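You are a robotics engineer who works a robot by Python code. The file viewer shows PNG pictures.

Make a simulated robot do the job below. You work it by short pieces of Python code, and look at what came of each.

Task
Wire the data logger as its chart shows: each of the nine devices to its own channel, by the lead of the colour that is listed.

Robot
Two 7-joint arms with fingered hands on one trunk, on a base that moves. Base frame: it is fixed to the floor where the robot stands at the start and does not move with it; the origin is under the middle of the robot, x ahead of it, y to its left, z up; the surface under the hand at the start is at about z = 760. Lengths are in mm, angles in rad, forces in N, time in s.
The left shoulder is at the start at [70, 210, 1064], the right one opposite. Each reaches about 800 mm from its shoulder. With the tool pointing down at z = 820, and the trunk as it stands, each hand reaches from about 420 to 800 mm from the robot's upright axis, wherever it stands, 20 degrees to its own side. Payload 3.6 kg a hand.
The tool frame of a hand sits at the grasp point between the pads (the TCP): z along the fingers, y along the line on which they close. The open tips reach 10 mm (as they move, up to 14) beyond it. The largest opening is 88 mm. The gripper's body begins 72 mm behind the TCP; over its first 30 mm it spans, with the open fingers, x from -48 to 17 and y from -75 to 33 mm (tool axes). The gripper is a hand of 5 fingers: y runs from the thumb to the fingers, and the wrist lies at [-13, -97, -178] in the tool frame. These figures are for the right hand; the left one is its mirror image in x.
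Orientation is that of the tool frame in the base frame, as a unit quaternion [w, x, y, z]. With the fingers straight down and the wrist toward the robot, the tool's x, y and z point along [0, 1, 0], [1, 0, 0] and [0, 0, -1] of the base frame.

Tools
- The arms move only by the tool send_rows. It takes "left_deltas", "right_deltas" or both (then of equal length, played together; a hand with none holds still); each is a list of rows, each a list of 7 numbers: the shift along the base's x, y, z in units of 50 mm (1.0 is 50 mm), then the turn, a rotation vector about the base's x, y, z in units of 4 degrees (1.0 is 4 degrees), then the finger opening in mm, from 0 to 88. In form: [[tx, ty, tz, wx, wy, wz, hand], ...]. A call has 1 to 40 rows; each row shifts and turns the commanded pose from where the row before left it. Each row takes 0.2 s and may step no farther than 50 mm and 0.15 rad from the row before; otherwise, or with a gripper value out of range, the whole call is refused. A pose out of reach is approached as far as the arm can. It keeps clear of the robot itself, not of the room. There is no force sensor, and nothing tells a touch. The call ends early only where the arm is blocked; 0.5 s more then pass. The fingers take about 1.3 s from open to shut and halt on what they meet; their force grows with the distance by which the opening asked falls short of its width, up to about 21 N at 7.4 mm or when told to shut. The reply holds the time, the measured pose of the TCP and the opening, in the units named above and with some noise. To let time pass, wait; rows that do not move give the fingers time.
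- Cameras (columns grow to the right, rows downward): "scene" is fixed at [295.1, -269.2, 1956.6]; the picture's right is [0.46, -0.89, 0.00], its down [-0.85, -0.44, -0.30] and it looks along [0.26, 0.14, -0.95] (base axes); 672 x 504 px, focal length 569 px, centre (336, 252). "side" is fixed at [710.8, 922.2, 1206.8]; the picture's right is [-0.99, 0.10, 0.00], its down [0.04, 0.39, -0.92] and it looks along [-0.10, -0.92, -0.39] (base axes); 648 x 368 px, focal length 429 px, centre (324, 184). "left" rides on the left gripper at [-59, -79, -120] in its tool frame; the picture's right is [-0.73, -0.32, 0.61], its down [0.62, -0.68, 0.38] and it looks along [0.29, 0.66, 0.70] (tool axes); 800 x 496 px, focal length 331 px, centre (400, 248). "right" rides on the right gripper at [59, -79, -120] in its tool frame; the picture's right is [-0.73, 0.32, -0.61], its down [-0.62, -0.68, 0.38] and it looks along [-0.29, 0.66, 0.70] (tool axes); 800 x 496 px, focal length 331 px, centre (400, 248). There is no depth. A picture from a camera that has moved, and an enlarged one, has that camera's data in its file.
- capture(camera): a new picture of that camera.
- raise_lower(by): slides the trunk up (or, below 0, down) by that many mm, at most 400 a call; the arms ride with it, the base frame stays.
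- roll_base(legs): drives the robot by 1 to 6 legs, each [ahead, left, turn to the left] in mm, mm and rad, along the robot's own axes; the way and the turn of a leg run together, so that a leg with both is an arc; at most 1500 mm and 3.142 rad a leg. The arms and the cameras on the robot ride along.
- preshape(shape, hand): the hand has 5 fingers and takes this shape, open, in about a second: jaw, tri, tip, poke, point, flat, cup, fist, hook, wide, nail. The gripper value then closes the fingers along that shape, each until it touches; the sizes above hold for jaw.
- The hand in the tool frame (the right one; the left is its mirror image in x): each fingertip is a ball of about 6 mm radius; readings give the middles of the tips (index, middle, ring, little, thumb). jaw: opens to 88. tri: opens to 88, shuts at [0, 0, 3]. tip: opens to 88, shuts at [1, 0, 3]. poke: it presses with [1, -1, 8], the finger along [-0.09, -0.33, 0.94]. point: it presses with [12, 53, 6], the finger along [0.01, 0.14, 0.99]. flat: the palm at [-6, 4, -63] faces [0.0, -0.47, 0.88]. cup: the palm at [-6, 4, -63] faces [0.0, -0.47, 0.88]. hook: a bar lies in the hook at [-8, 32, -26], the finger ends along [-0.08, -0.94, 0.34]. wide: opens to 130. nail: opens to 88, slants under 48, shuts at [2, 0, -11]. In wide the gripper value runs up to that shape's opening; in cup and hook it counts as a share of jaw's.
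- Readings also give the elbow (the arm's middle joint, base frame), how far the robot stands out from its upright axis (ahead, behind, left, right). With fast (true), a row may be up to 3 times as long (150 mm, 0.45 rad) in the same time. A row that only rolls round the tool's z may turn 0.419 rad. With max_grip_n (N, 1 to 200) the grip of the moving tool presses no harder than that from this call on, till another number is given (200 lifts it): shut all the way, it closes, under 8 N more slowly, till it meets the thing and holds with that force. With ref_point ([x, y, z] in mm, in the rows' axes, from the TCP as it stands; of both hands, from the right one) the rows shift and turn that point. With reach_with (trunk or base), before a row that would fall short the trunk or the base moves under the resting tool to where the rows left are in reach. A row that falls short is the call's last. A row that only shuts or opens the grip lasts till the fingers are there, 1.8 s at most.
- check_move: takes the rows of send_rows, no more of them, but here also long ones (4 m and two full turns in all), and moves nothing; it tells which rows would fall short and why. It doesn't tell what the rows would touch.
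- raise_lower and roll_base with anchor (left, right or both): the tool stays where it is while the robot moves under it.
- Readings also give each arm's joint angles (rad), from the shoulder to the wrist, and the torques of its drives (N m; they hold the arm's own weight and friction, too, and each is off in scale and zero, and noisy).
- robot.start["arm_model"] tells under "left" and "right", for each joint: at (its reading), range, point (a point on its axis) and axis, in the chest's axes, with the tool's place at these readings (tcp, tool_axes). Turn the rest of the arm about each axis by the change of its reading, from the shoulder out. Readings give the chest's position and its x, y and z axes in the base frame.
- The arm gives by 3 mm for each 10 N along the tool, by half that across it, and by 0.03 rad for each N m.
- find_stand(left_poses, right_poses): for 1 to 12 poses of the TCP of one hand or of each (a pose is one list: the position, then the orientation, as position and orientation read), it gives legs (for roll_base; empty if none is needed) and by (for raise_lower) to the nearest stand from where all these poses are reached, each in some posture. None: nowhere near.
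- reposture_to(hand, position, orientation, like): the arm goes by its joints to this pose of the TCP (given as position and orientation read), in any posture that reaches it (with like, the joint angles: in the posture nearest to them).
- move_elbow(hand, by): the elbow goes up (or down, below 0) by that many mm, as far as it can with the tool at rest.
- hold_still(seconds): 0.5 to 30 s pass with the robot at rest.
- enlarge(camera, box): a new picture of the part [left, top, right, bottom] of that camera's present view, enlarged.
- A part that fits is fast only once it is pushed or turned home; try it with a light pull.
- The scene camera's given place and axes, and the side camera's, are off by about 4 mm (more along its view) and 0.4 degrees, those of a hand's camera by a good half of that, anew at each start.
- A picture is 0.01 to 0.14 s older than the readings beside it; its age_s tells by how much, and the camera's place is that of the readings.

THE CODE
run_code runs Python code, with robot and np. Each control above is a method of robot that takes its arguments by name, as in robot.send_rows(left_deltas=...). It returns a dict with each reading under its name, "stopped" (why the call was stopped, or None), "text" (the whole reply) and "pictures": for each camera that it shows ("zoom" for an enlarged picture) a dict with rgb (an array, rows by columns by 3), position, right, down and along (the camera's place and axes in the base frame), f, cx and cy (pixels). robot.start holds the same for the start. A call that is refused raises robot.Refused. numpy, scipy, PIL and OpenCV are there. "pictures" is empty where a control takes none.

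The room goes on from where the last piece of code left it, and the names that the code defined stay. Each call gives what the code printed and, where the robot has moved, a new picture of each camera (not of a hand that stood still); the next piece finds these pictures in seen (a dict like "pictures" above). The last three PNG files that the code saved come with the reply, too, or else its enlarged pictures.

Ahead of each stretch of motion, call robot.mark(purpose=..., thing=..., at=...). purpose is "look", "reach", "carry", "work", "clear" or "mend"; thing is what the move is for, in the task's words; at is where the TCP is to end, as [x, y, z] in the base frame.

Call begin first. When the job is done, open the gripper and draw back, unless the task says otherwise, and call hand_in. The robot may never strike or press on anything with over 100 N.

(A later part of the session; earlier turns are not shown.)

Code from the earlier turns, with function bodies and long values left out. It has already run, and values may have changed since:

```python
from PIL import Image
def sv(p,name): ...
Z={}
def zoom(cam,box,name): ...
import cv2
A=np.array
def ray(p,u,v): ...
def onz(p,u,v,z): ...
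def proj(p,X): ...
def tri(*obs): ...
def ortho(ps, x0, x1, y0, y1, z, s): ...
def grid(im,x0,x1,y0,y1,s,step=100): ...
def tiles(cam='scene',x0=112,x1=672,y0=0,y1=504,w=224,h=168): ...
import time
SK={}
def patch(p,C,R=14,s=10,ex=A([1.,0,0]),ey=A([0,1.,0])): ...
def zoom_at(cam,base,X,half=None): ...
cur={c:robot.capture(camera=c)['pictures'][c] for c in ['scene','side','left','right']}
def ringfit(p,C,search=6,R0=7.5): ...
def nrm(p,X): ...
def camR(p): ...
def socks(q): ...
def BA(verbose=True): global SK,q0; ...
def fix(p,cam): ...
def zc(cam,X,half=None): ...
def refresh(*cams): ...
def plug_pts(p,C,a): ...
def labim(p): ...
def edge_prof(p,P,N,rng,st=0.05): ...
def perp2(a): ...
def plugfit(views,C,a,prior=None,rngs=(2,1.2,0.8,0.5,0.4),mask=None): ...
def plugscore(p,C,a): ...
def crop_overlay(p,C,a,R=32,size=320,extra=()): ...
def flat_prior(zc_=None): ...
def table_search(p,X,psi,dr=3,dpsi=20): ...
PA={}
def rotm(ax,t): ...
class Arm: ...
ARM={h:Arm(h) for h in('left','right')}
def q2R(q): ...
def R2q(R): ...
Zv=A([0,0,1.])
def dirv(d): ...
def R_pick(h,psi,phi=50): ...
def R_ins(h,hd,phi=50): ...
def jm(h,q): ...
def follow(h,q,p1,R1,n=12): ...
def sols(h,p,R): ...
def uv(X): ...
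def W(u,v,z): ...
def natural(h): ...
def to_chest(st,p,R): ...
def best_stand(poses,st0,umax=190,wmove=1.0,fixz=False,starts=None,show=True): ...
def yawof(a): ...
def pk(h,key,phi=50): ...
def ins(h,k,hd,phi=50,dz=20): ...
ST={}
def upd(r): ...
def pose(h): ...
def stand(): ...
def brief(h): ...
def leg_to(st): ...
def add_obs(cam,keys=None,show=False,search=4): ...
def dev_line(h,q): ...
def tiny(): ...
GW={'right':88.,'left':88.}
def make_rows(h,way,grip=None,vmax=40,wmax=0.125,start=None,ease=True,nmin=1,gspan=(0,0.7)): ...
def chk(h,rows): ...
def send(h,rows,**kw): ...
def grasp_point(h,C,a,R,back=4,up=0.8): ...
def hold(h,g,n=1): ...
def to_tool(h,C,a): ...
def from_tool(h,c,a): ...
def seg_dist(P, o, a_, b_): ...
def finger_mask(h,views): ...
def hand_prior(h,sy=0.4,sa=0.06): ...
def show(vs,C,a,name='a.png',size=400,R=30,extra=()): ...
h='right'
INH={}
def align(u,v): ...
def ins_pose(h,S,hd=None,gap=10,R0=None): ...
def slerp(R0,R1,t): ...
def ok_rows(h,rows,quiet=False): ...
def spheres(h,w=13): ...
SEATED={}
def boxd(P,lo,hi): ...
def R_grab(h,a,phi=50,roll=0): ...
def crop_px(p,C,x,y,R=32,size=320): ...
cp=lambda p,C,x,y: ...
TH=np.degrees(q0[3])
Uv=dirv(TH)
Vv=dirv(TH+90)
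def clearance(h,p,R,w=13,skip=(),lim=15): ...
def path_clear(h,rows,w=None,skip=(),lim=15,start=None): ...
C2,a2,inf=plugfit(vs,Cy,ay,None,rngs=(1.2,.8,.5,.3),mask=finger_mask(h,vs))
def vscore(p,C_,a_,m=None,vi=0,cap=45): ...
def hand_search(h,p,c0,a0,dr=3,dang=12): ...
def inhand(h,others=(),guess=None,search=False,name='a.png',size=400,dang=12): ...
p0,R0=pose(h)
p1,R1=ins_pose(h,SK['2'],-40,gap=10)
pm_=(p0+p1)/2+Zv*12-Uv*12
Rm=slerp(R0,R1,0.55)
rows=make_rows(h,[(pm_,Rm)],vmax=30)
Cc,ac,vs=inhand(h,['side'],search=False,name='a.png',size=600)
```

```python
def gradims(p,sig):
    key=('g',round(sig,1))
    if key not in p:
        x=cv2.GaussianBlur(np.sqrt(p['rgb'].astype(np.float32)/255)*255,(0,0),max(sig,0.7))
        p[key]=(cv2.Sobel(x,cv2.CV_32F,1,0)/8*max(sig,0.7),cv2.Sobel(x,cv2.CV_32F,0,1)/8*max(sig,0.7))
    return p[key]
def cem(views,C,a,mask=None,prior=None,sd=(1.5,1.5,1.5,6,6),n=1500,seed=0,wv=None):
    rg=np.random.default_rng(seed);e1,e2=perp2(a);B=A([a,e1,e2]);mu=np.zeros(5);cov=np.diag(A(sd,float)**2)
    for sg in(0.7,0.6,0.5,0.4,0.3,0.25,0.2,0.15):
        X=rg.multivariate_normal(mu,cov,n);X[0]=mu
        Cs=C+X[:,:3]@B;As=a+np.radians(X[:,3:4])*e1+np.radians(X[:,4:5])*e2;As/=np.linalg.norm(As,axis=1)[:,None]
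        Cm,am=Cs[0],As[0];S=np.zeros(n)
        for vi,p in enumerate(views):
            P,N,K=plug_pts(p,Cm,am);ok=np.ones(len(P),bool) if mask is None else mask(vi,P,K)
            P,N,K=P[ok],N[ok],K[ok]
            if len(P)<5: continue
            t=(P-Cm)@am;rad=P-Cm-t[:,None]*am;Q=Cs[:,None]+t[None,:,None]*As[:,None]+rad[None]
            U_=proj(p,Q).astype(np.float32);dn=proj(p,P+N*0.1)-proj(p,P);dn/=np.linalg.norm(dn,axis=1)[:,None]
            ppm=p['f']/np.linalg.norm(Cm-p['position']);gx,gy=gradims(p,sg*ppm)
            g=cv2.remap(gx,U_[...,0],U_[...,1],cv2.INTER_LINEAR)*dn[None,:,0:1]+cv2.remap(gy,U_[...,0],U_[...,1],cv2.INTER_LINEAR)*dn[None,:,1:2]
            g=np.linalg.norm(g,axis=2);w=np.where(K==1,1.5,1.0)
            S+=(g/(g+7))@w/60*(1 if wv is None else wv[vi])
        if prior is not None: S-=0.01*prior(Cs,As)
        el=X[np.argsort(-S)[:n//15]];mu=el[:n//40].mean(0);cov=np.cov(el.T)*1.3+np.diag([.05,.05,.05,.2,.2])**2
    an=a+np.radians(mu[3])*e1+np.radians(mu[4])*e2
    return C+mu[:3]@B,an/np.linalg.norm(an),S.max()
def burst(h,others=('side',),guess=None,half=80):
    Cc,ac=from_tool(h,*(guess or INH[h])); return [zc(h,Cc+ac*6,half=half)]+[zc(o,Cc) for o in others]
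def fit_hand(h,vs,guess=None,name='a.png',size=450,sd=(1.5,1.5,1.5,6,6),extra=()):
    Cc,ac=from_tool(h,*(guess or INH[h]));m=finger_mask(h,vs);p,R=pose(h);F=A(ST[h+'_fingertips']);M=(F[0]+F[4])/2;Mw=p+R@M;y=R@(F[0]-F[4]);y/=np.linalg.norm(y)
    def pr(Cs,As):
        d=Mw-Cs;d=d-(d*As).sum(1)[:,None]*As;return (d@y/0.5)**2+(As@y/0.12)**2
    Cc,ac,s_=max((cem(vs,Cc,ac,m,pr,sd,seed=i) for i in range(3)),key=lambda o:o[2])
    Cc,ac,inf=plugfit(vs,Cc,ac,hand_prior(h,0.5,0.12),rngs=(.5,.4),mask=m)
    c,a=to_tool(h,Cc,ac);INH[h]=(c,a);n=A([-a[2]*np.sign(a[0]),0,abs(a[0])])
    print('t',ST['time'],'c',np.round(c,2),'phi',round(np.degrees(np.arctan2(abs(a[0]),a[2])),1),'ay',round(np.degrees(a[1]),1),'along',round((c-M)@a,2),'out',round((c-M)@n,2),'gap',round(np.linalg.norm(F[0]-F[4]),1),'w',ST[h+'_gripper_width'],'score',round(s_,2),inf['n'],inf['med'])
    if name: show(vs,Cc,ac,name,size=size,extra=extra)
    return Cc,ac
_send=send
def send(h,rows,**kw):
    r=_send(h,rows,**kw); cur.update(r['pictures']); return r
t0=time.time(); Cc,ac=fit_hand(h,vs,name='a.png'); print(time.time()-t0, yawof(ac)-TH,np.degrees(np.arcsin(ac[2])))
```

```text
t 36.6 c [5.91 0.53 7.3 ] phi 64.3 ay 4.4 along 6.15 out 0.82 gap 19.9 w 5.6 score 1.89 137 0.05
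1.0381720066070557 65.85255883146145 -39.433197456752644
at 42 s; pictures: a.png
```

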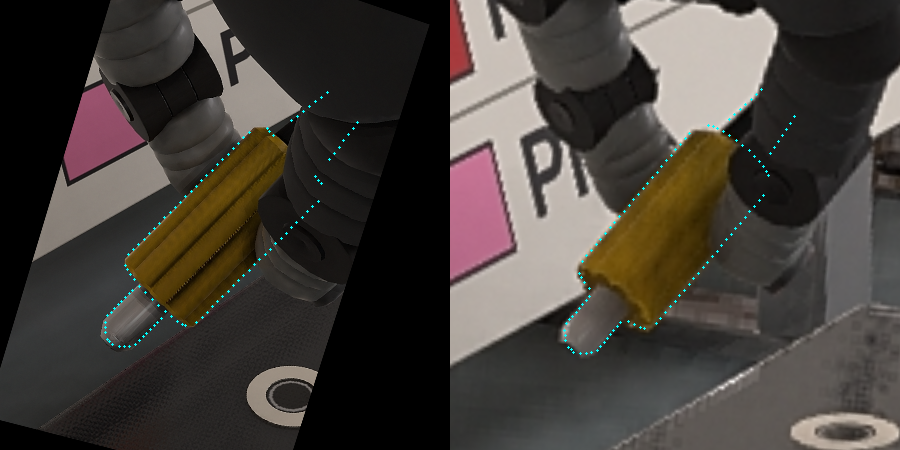

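```python
def rot_in(h,dphi):
    c,a=INH[h];F=A(ST[h+'_fingertips']);M=(F[0]+F[4])/2;Rr=rotm(A([0,1.,0]),np.radians(dphi)*np.sign(a[0]));return M+Rr@(c-M),Rr@a
INH[h]=rot_in(h,5)
p0,R0=pose(h); p1,R1=ins_pose(h,SK['2'],-28,gap=12)
rows=make_rows(h,[((p0+p1)/2+Zv*8,slerp(R0,R1,.6)),(p1,R1)],vmax=30,wmax=0.14); print(len(rows),path_clear(h,rows))
send(h,rows); vs=burst(h); brief(h)
Cc,ac=fit_hand(h,vs,sd=(1.5,2,2,9,9),extra=[SK['2']]); print(Cc+22*ac-SK['2'],ac)
```

```text
13 {}
right [ 877.8 -188.4  833.7] w 7.9 q [ 0.46  0.43 -0.72  1.49 -0.46 -0.83 -0.21] elb [ 442. -260.  930.] tips [1.1, 9.0, 2.7] [0.5, -10.6, 2.3] t 47.5
t 47.5 c [ 6.37 -0.21  4.41] phi 76.4 ay 2.1 along 5.88 out 0.55 gap 19.6 w 7.9 score 1.76 130 0.05
[-4.0628232   2.98693532 11.2105197 ] [-0.11784215  0.06716729 -0.99075819]
at 48 s; pictures: scene, right, side, a.png
```

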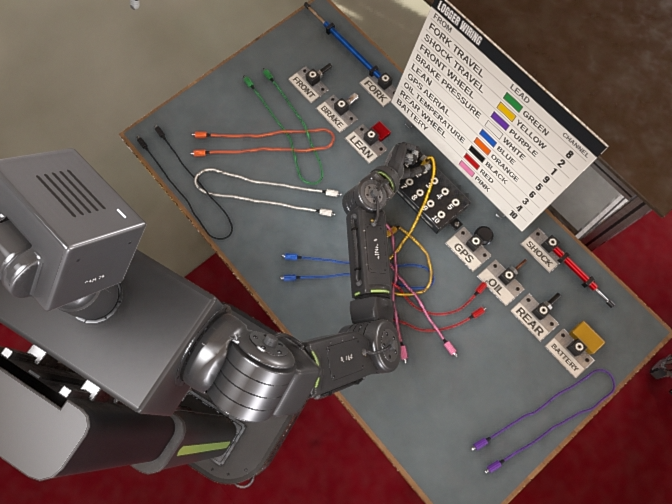

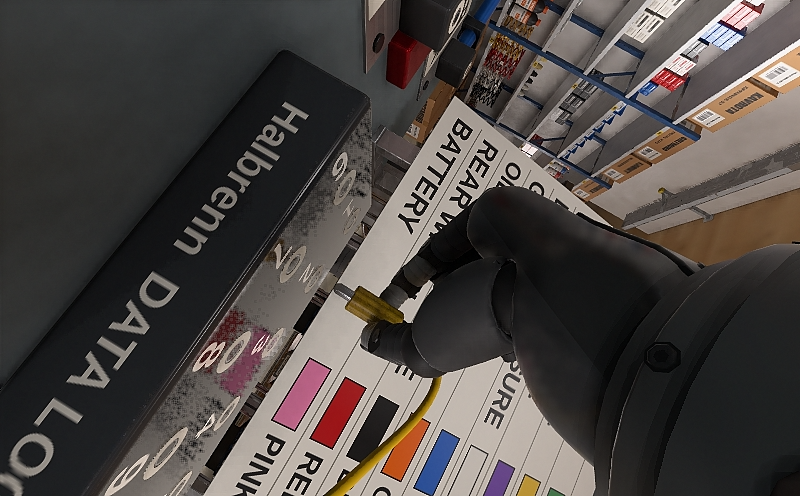

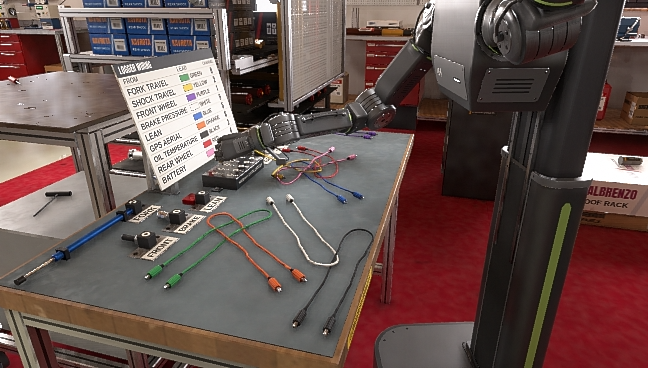

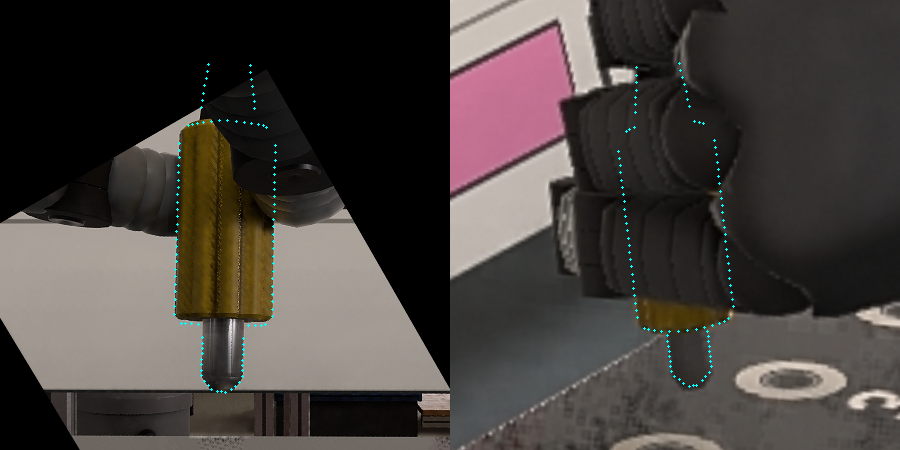

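```python
def tnow(r): 
    import re; m=re.search(r'at ([\d.]+) s',r['text']) or re.search(r'time: ([\d.]+)',r['text']); return m and m.group(1)
vs=burst(h); Cc,ac=fit_hand(h,vs,sd=(1,1.5,1.5,6,6),extra=[SK['2']]); print(Cc+22*ac-SK['2'],ac)
p1,R1=ins_pose(h,SK['2'],-28,gap=-9); print(clearance(h,p1,R1))
```

```text
t 47.5 c [6.46 0.32 4.58] phi 75.7 ay 3.5 along 6.06 out 0.62 gap 19.6 w 7.9 score 1.76 129 0.05
[-3.0043358   3.36573076 10.96693012] [-0.09133621  0.07350892 -0.99310329]
{'table': (9.2, 27), 'logger': (11.6, 0)}
at 49 s; pictures: a.png
```

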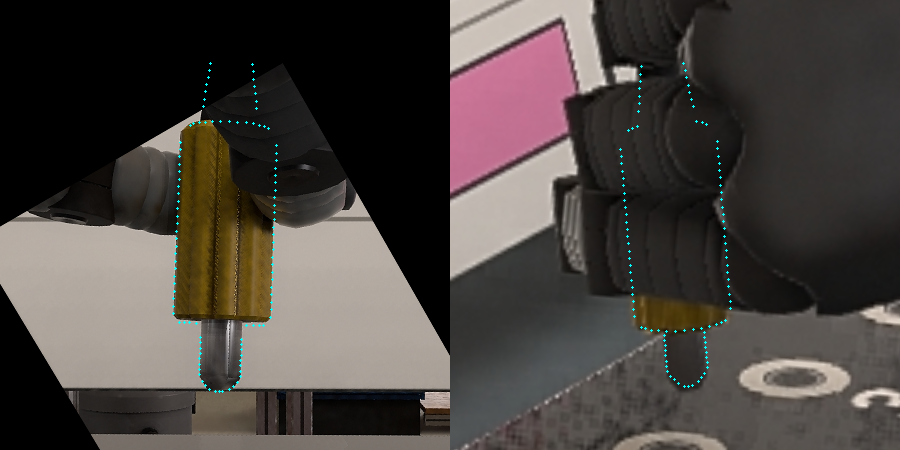

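```python
def tip_pose(h,S,gap,R): c,a=INH[h]; return S+Zv*gap-R@(c+22*a)
def upright(h,R0,maxtilt=70):
    c,a=INH[h];R=align(R0@a,-Zv)@R0;t=np.degrees(np.arccos(-R[2,2]))
    if t>maxtilt:
        ax=np.cross(R[:,2],-Zv);ax/=np.linalg.norm(ax);R=rotm(ax,np.radians(t-maxtilt))@R
    return R
def report(h,S):
    Cc,ac=from_tool(h,*INH[h]);d=Cc+22*ac-S;print('tip-socket u,v,z',np.round([d@Uv,d@Vv,d[2]],2),'tilt u,v',np.round(np.degrees([ac@Uv,ac@Vv]),1)); return d
S=SK['2'];R1=upright(h,pose(h)[1],71);p1=tip_pose(h,S,2.5,R1)
send(h,make_rows(h,[(p1,R1)],vmax=6,nmin=3)); vs=burst(h); print(np.round(pose(h)[0]-p1,2))
Cc,ac=fit_hand(h,vs,sd=(.7,1,1,4,4),extra=[S]); report(h,S)
```

```text
[-0.13  1.49  2.15]
t 50.7 c [7.53 0.32 4.8 ] phi 75.6 ay 2.6 along 7.02 out 0.38 gap 20.5 w 6.3 score 1.82 133 0.03
tip-socket u,v,z [-1.05  1.    3.57] tilt u,v [-4.6  1.4]
at 51 s; pictures: scene, right, side, a.png
```

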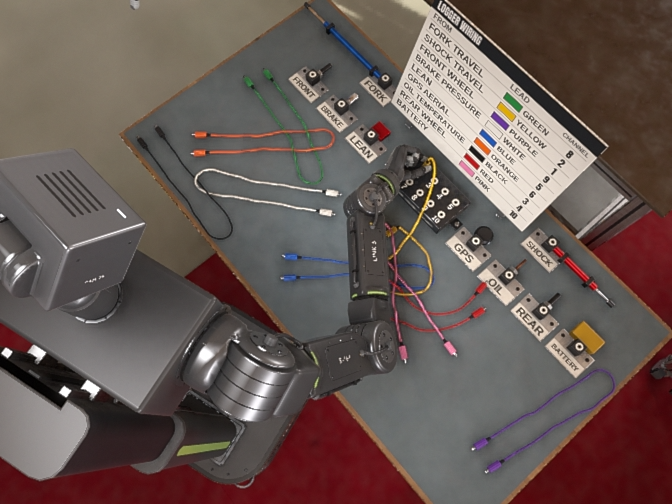

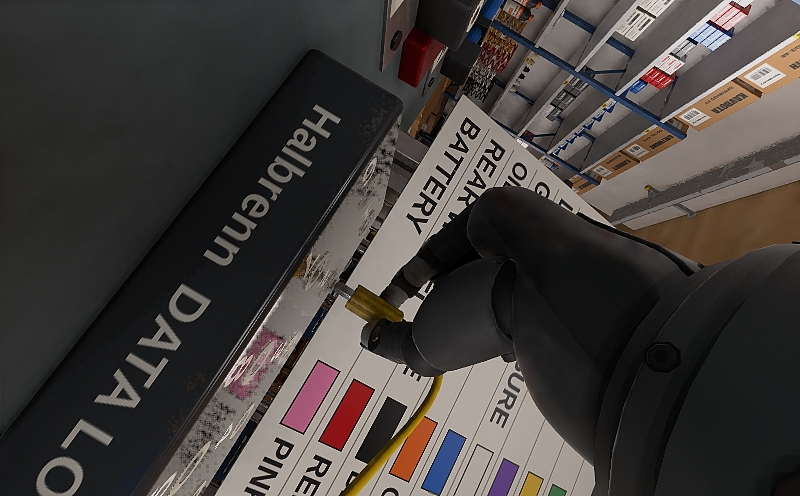

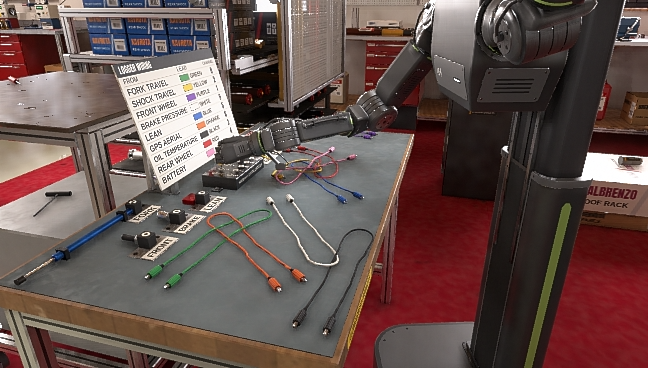

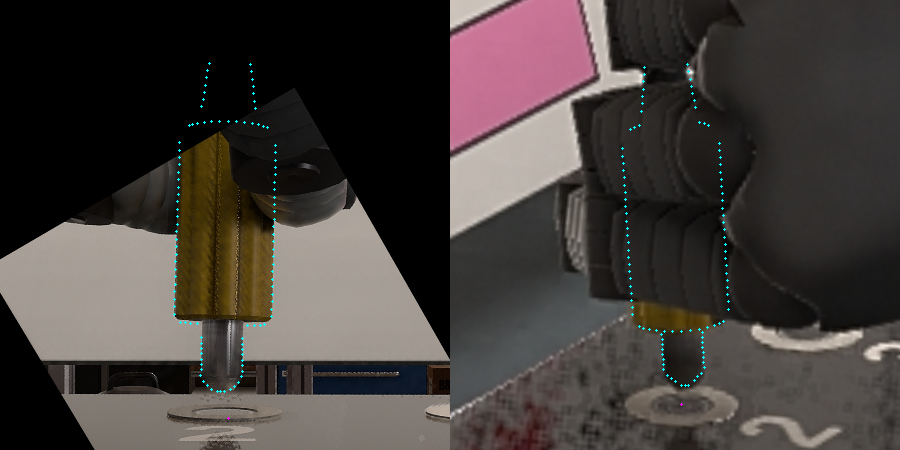

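```python
def drow(d,g,w=(0,0,0)): return [*(A(d,float)/50),*(A(w,float)/np.radians(4)),g]
robot.mark(purpose='work',thing='yellow plug into channel 2',at=(pose(h)[0]-Zv*13).tolist())
pa=pose(h)[0]
rows=[drow(W(.8,-.6,-1.5),0),drow(W(0,0,-1.5),0),drow(W(0,0,-1.5),0),drow(W(0,0,-1.5),0),drow(W(-.4,.1,-2),0),drow(W(-.5,.2,-2),0),drow(W(-.5,.2,-2),0),drow(W(-.4,.1,-2),0)]
send(h,rows); vs=burst(h); print(uv(pose(h)[0]-pa),uv(A(rows)[:,:3].sum(0)*50),ST['right_joint torques'])
Cc,ac=fit_hand(h,vs,sd=(2,1.5,1.5,6,6),extra=[S]); report(h,S)
```

```text
[ -2.4  -2.1 -13. ] [ -1.   0. -14.] [5.78, 1.56, 1.11, 2.29, 0.65, -0.34, 0.25]
t 53.0 c [4.17 1.   1.51] phi 60.0 ay 9.2 along 3.94 out -3.42 gap 20.9 w 6.7 score 1.46 130 0.06
tip-socket u,v,z [ 1.87 -0.02 -4.77] tilt u,v [12.5 -0.3]
at 53 s; pictures: scene, right, side, a.png
```

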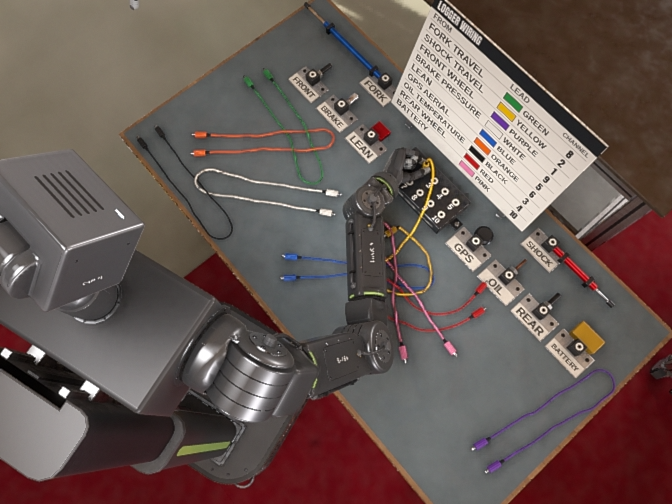

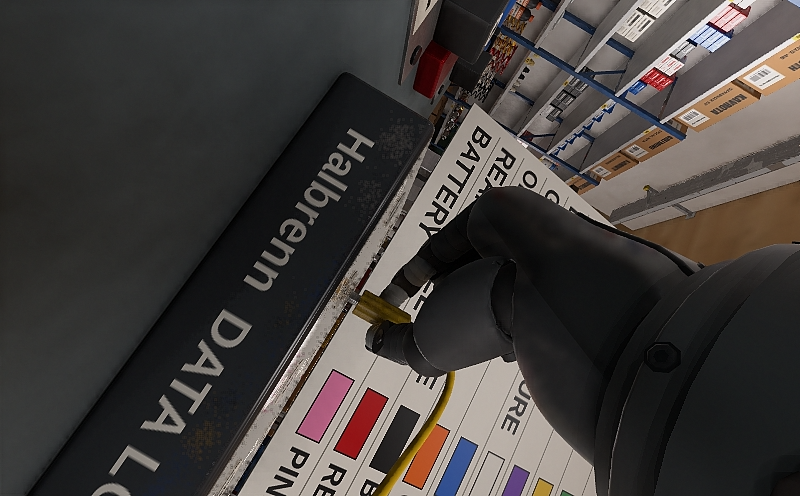

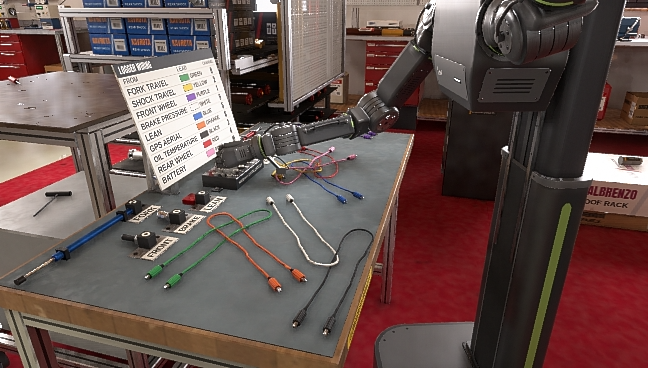

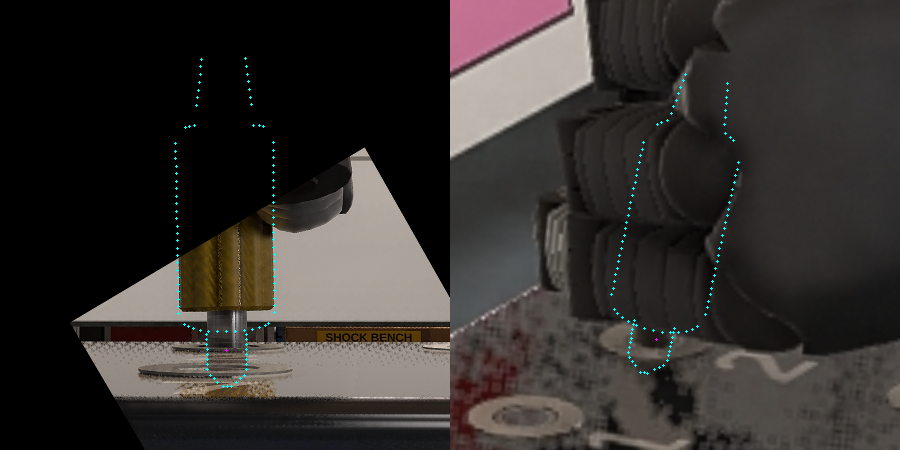

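```python
MOUNT={}
for hh in('left','right'):
    p_=robot.start['pictures'][hh];pt=A(robot.start[hh+'_position']);Rt=q2R(robot.start[hh+'_orientation'])
    MOUNT[hh]=(Rt.T@(A(p_['position'])-pt),Rt.T@camR(p_),p_)
def virt(cam):
    if cam not in MOUNT: return cur[cam]
    t,Rc,p_=MOUNT[cam];p,R=pose(cam);M=R@Rc
    return dict(p_,position=p+R@t,right=M[:,0],down=M[:,1],along=M[:,2])
def zc(cam,X,half=None): return fix(zoom_at(cam,virt(cam),X,half),cam)
p_,R_=pose(h); camc=p_+R_@A([64,-88,-130.]); print(uv(camc),clearance(h,p_,R_,lim=30))
sv(zc('side',camc),'a.png'); q=zc(h,S+Zv*12,half=75); Image.fromarray(crop_overlay(q,S+Zv*12,None,R=22,size=500,extra=[S+Zv*i for i in range(0,11)])).save('b.png')
```

```text
[716.2 136.9 800.8] {'table': (20.9, 27), 'logger': (12.1, 0)}
at 53 s; pictures: a.png, b.png
```

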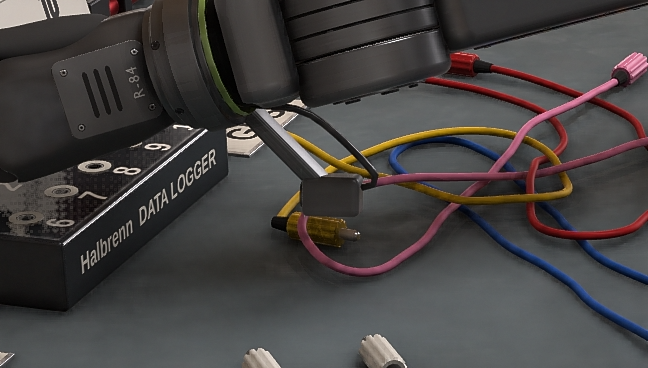

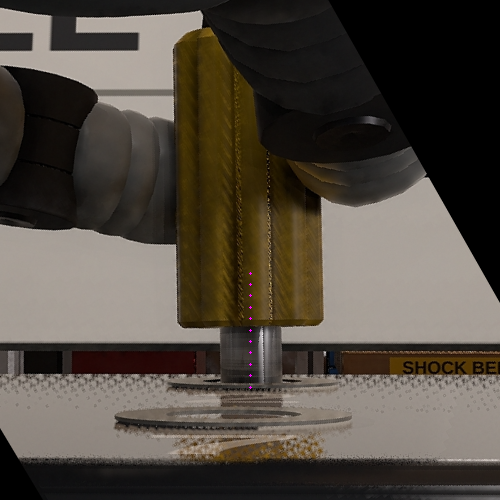

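```python
def seat_view(h,S,name='b.png',others=()):
    ims=[crop_overlay(zc(c,S+Zv*12,half=75 if c==h else None),S+Zv*12,None,R=22,size=400,extra=[S+Zv*i for i in range(0,11,2)]) for c in(h,*others)]
    Image.fromarray(np.hstack(ims)).save(name)
pa=pose(h)[0]
rows=hold(h,0,1)+[drow(W(0,0.25,-1.75),0)]*4
send(h,rows,max_grip_n=200); print(uv(pose(h)[0]-pa),ST['right_joint torques']); brief(h)
seat_view(h,S)
```

```text
[ 0.8  2.5 -3. ] [2.08, 0.87, -0.42, -1.01, 1.85, -0.38, 0.58]
right [ 878.2 -189.1  811.4] w 4.6 q [ 0.44  0.39 -0.71  1.39 -0.62 -0.74 -0.1 ] elb [ 438. -249.  923.] tips [0.8, 10.4, 2.4] [-4.0, -8.7, 1.8] t 54.4
at 54 s; pictures: scene, right, side, b.png
```

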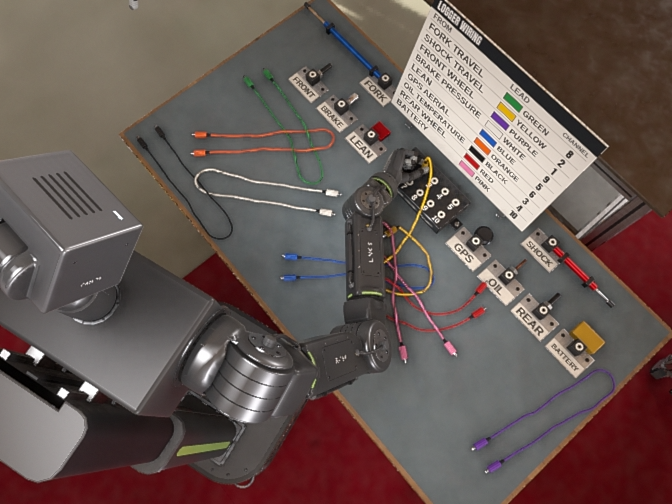

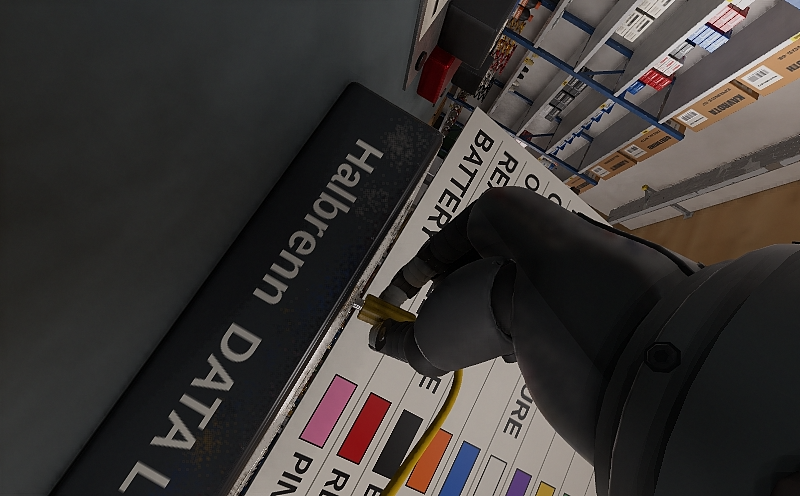

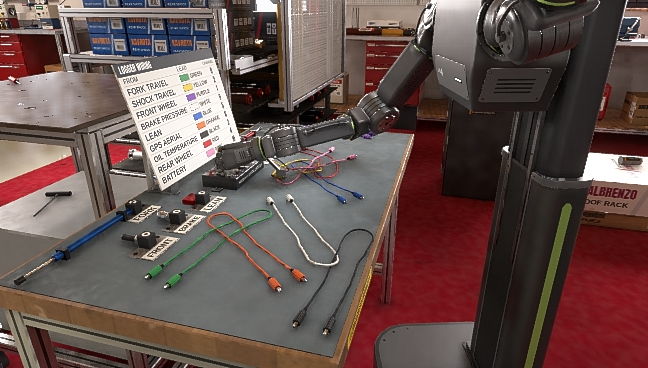

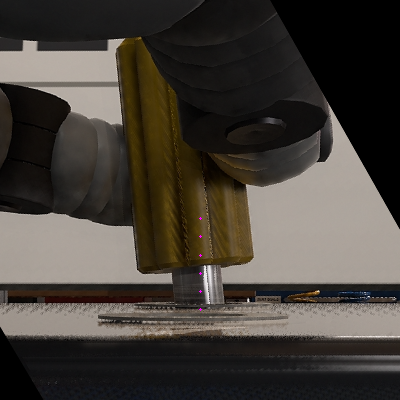

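```python
HIST=[]
_upd=upd
def upd(r):
    _upd(r)
    if 'right_joint torques' in r: HIST.append({k:v for k,v in r.items() if k not in('pictures','text')})
    return r
HIST.append(dict(ST))
p_,R_=pose(h);F=A(ST['right_fingertips']);print('tips-socket',[uv(p_+R_@F[i]-S) for i in(0,4)])
vs=[zc(h,S+Zv*12,half=75),zc('scene',S+Zv*15),zc('side',S+Zv*15),zc('left',S+Zv*15)]
sv(vs[0],'a.png');Image.fromarray(np.hstack([crop_overlay(q,S+Zv*15,None,R=30,size=400,extra=[S+Zv*i for i in range(0,41,5)]) for q in vs[1:]])).save('b.png')
```

```text
tips-socket [array([ 4.1, 10.1, 16.1]), array([-3.9, -6.9, 21.9])]
at 54 s; pictures: a.png, b.png
```

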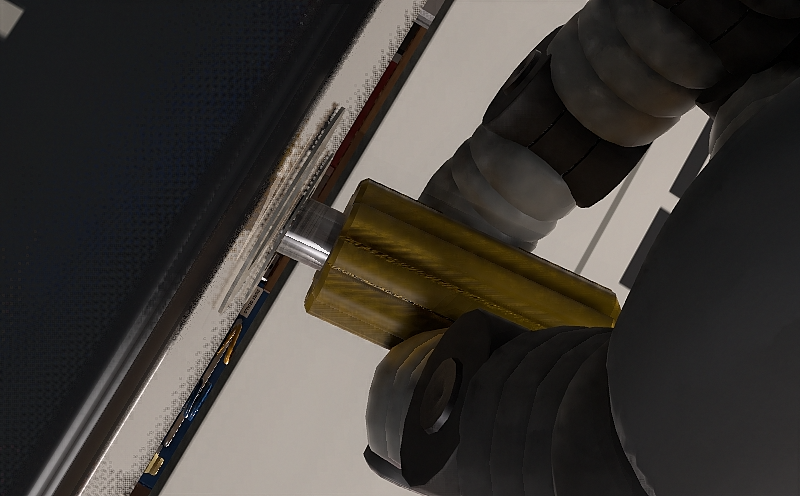

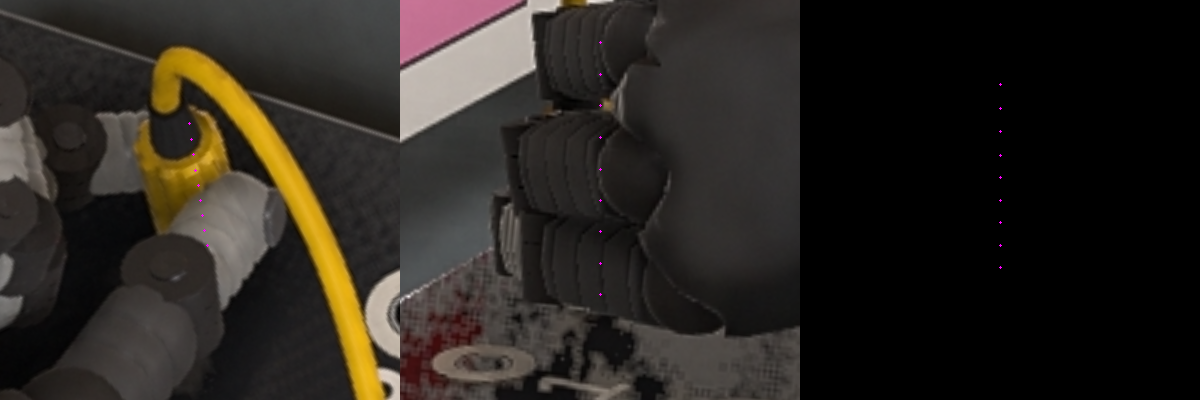

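```python
pa=pose(h)[0]
rows=[drow(W(-0.4,-0.7,-0.3),0)]*3
send(h,rows); print(uv(pose(h)[0]-pa),ST['right_joint torques']); brief(h)
def tips(h,S): p_,R_=pose(h);F=A(ST[h+'_fingertips']);print('tips-socket',[uv(p_+R_@F[i]-S).tolist() for i in(0,4)])
tips(h,S); seat_view(h,S,others=['scene'])
```

```text
[-0.5 -1.1 -1.1] [-0.07, 2.09, -0.44, -0.99, 2.16, -1.06, 0.56]
right [ 877.3 -189.9  810.3] w 4.1 q [ 0.44  0.39 -0.71  1.39 -0.62 -0.73 -0.1 ] elb [ 438. -249.  923.] tips [0.4, 10.5, 4.0] [-4.0, -8.7, 1.8] t 55.1
tips-socket [[5.0, 8.3, 14.8], [-4.4, -8.0, 20.8]]
at 55 s; pictures: scene, side, b.png
```

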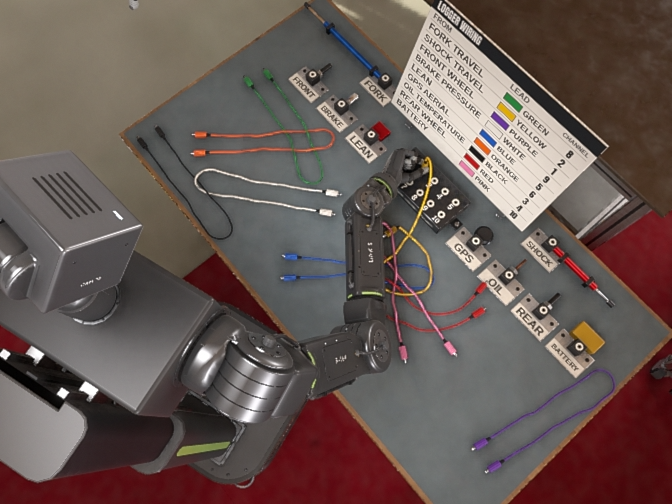

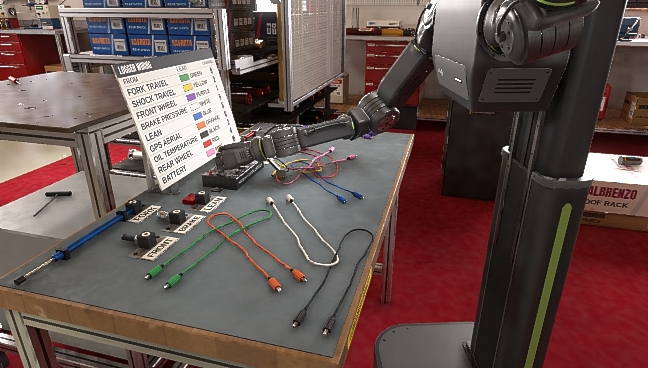

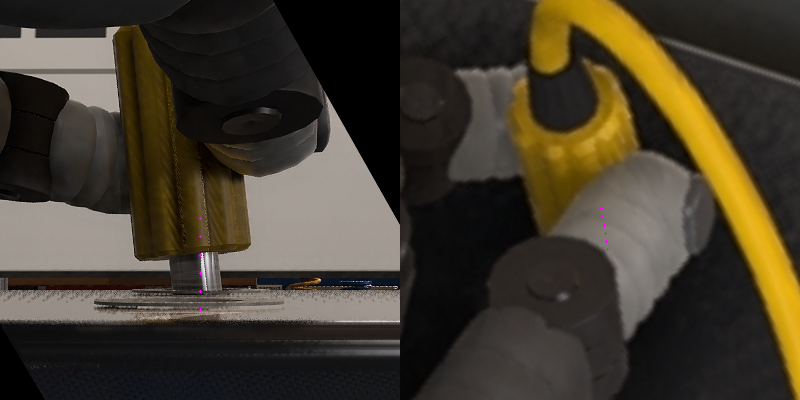

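```python
def dforce(h,t1,t0,q=None):
    q=A(ST[h+'_joint angles']) if q is None else q; J=ARM[h].fk(q)[2][:3]/1000; Rb=rotm(Zv,np.radians(stand()[2]))
    w=A([1/.6,1/.6,1/.3,1/.3,1/.12,1/.12,1/.08]); F=Rb@np.linalg.lstsq(J.T*w[:,None],-(A(t1)-A(t0))*w,rcond=None)[0]; return uv(F)
T53=[5.78, 1.56, 1.11, 2.29, 0.65, -0.34, 0.25]
print(dforce(h,[2.08, 0.87, -0.42, -1.01, 1.85, -0.38, 0.58],T53),dforce(h,ST['right_joint torques'],T53))
pa=pose(h)[0]
rows=[drow(W(-0.45,-0.8,0),0)]*3
send(h,rows); print(uv(pose(h)[0]-pa),ST['right_joint torques'],dforce(h,ST['right_joint torques'],T53)); brief(h)
tips(h,S); seat_view(h,S,others=['scene'])
```

```text
[-4.9 -1.8 10.1] [1.4 1.6 9.3]
[ 0.2 -0.9 -2.1] [2.5, 2.33, 0.7, 0.33, 1.32, -0.88, 0.49] [0.5 1.7 4.8]
right [ 877.2 -190.8  808.2] w 4.0 q [ 0.43  0.4  -0.71  1.4  -0.62 -0.73 -0.09] elb [ 437. -247.  922.] tips [0.4, 10.5, 4.0] [0.0, -8.8, 2.5] t 55.9
tips-socket [[5.3, 7.5, 12.7], [-4.9, -8.9, 14.7]]
at 56 s; pictures: scene, side, b.png
```

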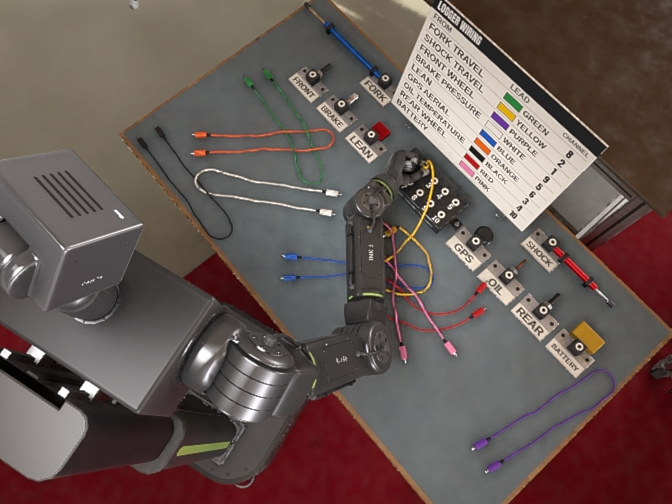

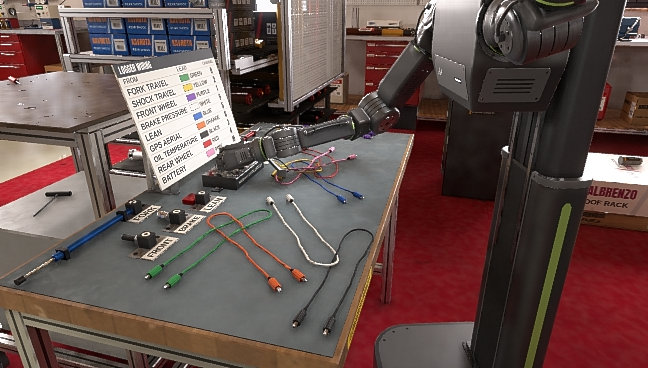

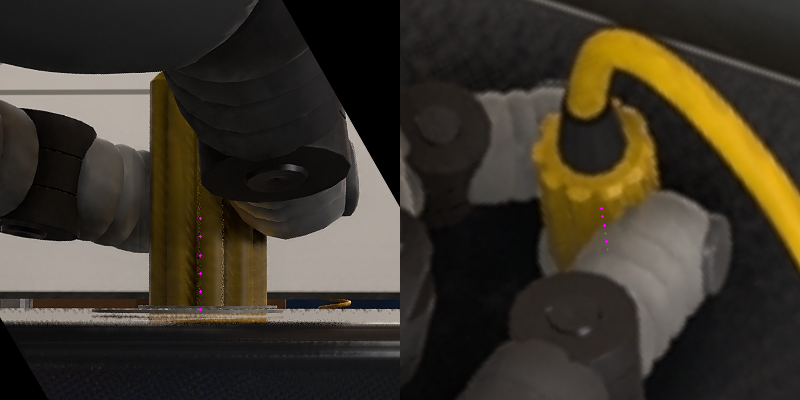

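```python
pa=pose(h)[0]
rows=[drow(W(0.5,0.9,1.2),0),drow(W(0.4,0.7,1.2),0)]+[drow(W(0,0,1.5),0)]*3
send(h,rows,max_grip_n=3); print(uv(pose(h)[0]-pa),ST['right_joint torques'],dforce(h,ST['right_joint torques'],T53)); brief(h)
tips(h,S); seat_view(h,S,others=['scene'])
```

```text
[-1.  -1.3  1.2] [11.53, 3.0, 3.52, 4.36, -0.86, -0.35, -0.15] [-1.8  1.9 -8.7]
right [ 875.8 -191.6  809.4] w 5.5 q [ 0.43  0.4  -0.71  1.42 -0.6  -0.74 -0.11] elb [ 435. -253.  923.] tips [0.0, 12.0, 3.9] [1.5, -8.6, 2.7] t 57.5
tips-socket [[5.0, 7.5, 14.1], [-6.1, -9.9, 14.5]]
at 57 s; pictures: scene, side, b.png
```

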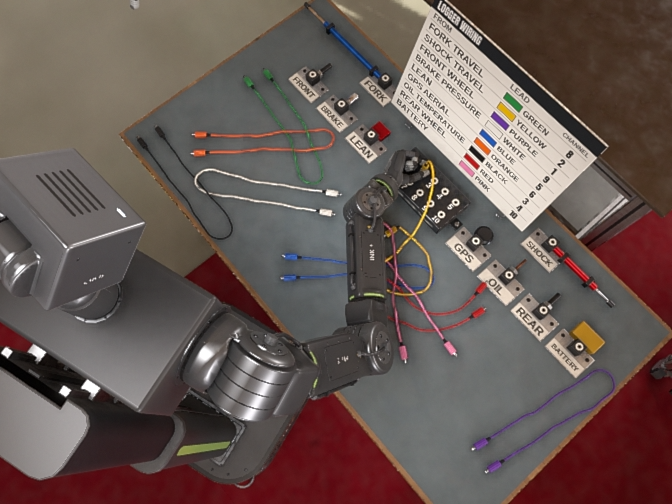

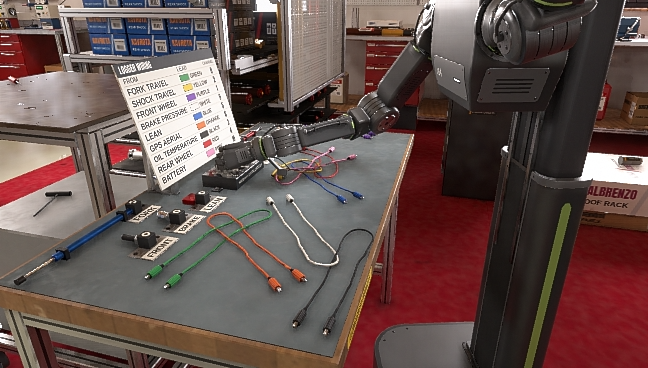

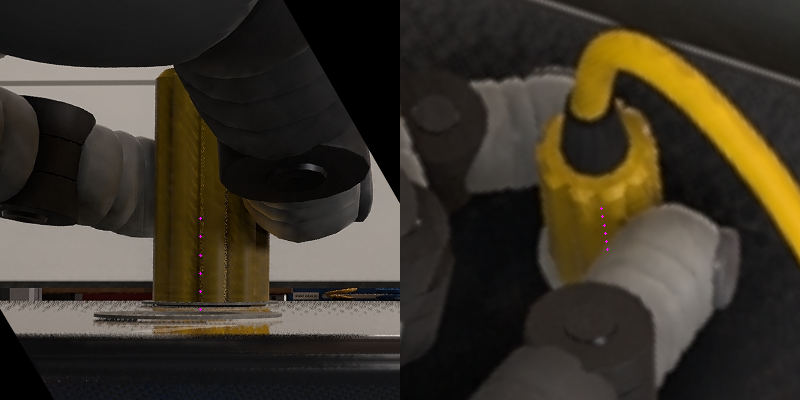

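```python
SEATED['2']='yellow'
p0,R0=pose(h); hh=R0[:,2]*[1,1,0];hh/=np.linalg.norm(hh)
R2=R_ins(h,TH+5,40)
pe=W(720,30,900)
way=[(p0-hh*18+Zv*6,R0),(p0-hh*55+Zv*45,slerp(R0,R2,0.3)),(pe,R2)]
GW[h]=24
rows=hold(h,24)+make_rows(h,way,grip=28); print(path_clear(h,rows,skip=['2']))
robot.mark(purpose='clear',thing='yellow plug in channel 2',at=pe.tolist())
if ok_rows(h,rows): send(h,rows,max_grip_n=7); brief(h); print(ST['right_joint torques'])
zoom('side',[200,140,330,214],'a'); zoom('scene',[330,170,470,310],'b')
```

```text
{'logger': (6.7, 0, 0)}
right [ 679.4 -237.9  900. ] w 29.0 q [ 0.31  1.5  -0.77  2.2   1.   -0.33 -0.67] elb [ 317. -446. 1143.] tips [1.1, 20.0, 3.2] [0.8, -19.7, 2.1] t 62.0
[4.78, 6.36, 4.13, 1.97, -0.12, 0.72, 0.04]
at 62 s; pictures: scene, right, side, a.png, b.png
```

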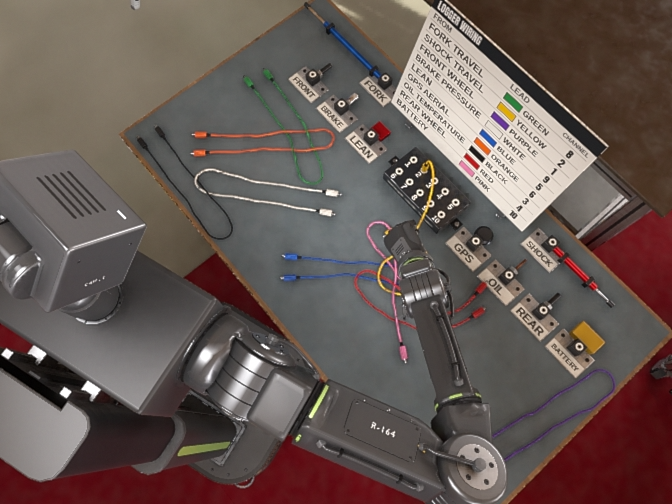

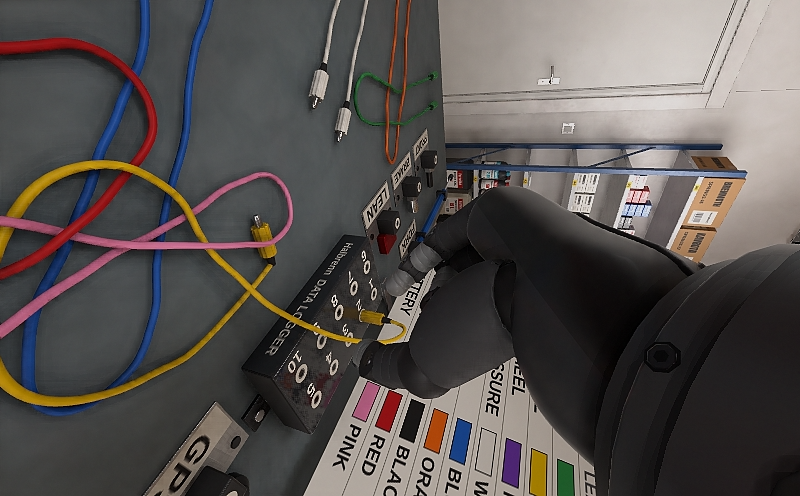

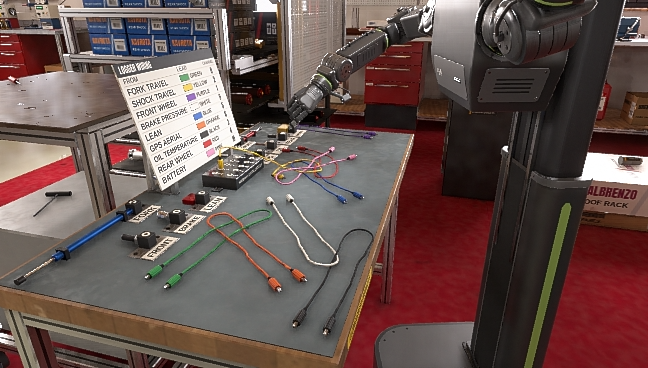

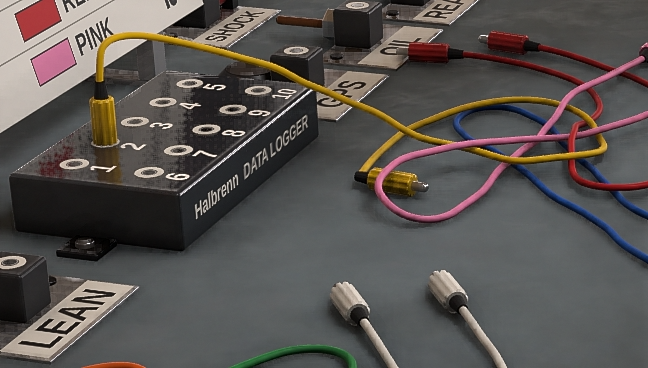

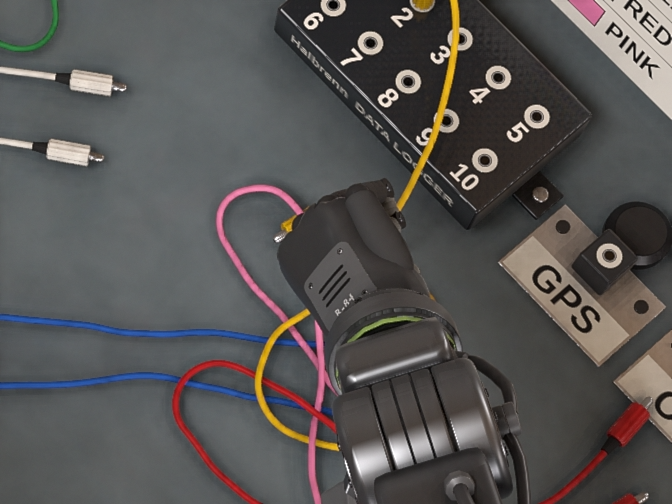

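```python
zoom('right',[0,130,310,430],'a'); zoom('side',[268,135,376,196],'b'); zoom('scene',[345,215,500,375],'c')
```

```text
at 62 s; pictures: a.png, b.png, c.png
```

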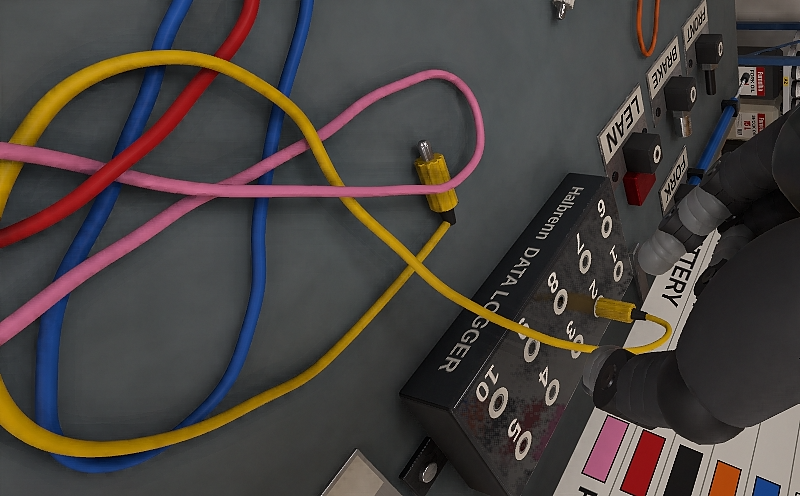

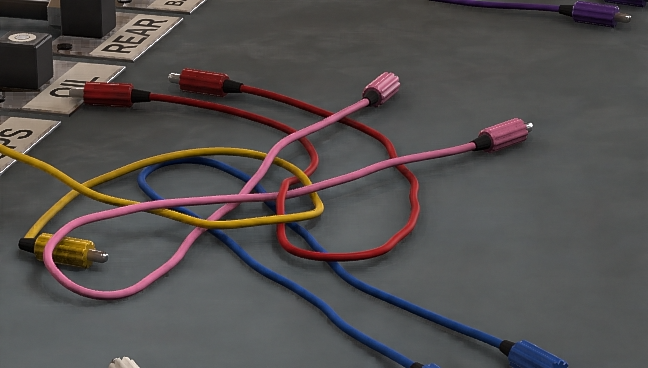

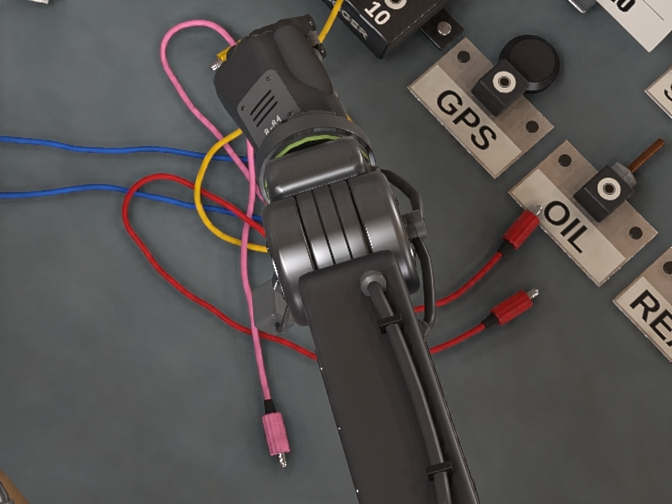

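```python
ZP=765.3
def visible(cam,X,m=15):
    p=virt(cam);d=A(X)-p['position']
    if d@p['along']<20: return False
    u,v=proj(p,X);hh,ww=p['rgb'].shape[:2]; return m<u<ww-m and m<v<hh-m
def locate(key,X,psi,cams=('scene','side'),z=None,sd=(3,3,3,12,12),zs=0.6,ps=0.04,name=None,pitch=0,size=260):
    z=ZP if z is None else z
    X=A(X,float);a=dirv(psi)*np.cos(np.radians(pitch))+Zv*np.sin(np.radians(pitch));vs=[zc(c,X,half=(None if c in('scene','side') else max(67,331*40/np.linalg.norm(X-virt(c)['position'])))) for c in cams]
    pr=lambda Cs,As:((Cs[:,2]-z)/zs)**2+((As[:,2]-a[2])/ps)**2
    C,a2,s_=max((cem(vs,X,a,None,pr,sd,seed=i,n=2500) for i in range(4)),key=lambda o:o[2])
    C,a2,inf=plugfit(vs,C,a2,lambda C,aa:[(C[2]-z)/zs,(aa[2]-a[2])/ps],rngs=(.6,.4))
    PA[key]=(C,a2);print(key,'uv',uv(C),'psi(table)',round((yawof(a2)-TH+180)%360-180,1),'pitch',round(np.degrees(np.arcsin(a2[2])),1),'score',round(s_,2),inf['n'],inf['med'])
    im=np.hstack([crop_overlay(q,C,a2,size=size) for q in vs])
    if name: Image.fromarray(im).save(name)
    return im
def guess(p,cam,c_px,tip_px,z=None):
    q=fix(p,cam) if 'raw' not in p else p;z=ZP if z is None else z
    X=onz(q,*c_px,z);T=onz(q,*tip_px,z);return X,yawof(T-X)
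def stack(ims,name='a.png'):
    w=max(i.shape[1] for i in ims);Image.fromarray(np.vstack([np.pad(i,((0,0),(0,w-i.shape[1]),(0,0))) for i in ims])).save(name)
ims=[locate(('pink',1),*guess(Z['c'],'scene',(276,432),(283,467))),
 locate(('pink',0),*guess(Z['b'],'side',(383,88),(402,72)),cams=['side']),
 locate(('red',0),*guess(Z['c'],'scene',(522,229),(543,205)),zs=2,ps=.15),
 locate(('red',1),*guess(Z['c'],'scene',(512,306),(539,292))),
 locate(('yellow',1),*guess(Z['a'],'right',(436,181),(422,140)),cams=['right','side'])]
stack([np.hstack(ims[:3]),np.hstack(ims[3:])])
s0=A([*W(150,-400,0)[:2],TH,1181])
for hd in(20,45): best_stand([pk('left',('pink',0)),ins('left','BATTERY',hd)],stand(),starts=[s0],umax=200)
```

```text
('pink', 1) uv [ 583.1 -119.6  765.1] psi(table) -119.7 pitch 0.4 score 2.61 207 0.04
('pink', 0) uv [ 663.3 -174.8  765.3] psi(table) -97.6 pitch 1.4 score 1.35 106 0.04
('red', 0) uv [ 803.9 -126.7  765. ] psi(table) 6.7 pitch 0.8 score 2.54 207 0.05
('red', 1) uv [ 760.5 -160.6  765.1] psi(table) -8.7 pitch 0.5 score 2.55 212 0.04
('yellow', 1) uv [742.2  93.5 764.8] psi(table) 172.5 pitch 0.0 score 2.58 209 0.04
stand [ 130. -213.  -40. 1169.] uv [ 200.  -149.1] rel -18 cost 1.01
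   left [-0.04  0.65 -0.5   1.98  0.4  -0.69  1.12] margin 0.54 elbow z 912
   left [ 1.03  0.13 -1.43  1.01  0.05 -0.79  0.25] margin 0.53 elbow z 1011
stand [  60. -289.  -39. 1179.] uv [ 163.4 -246.2] rel -17 cost 1.48
   left [-0.09  0.84 -0.37  1.84  0.86 -0.5   0.79] margin 0.67 elbow z 961
   left [ 1.03  0.13 -1.42  0.88  0.01 -1.02  0.47] margin 0.39 elbow z 1023
at 62 s; pictures: a.png
```

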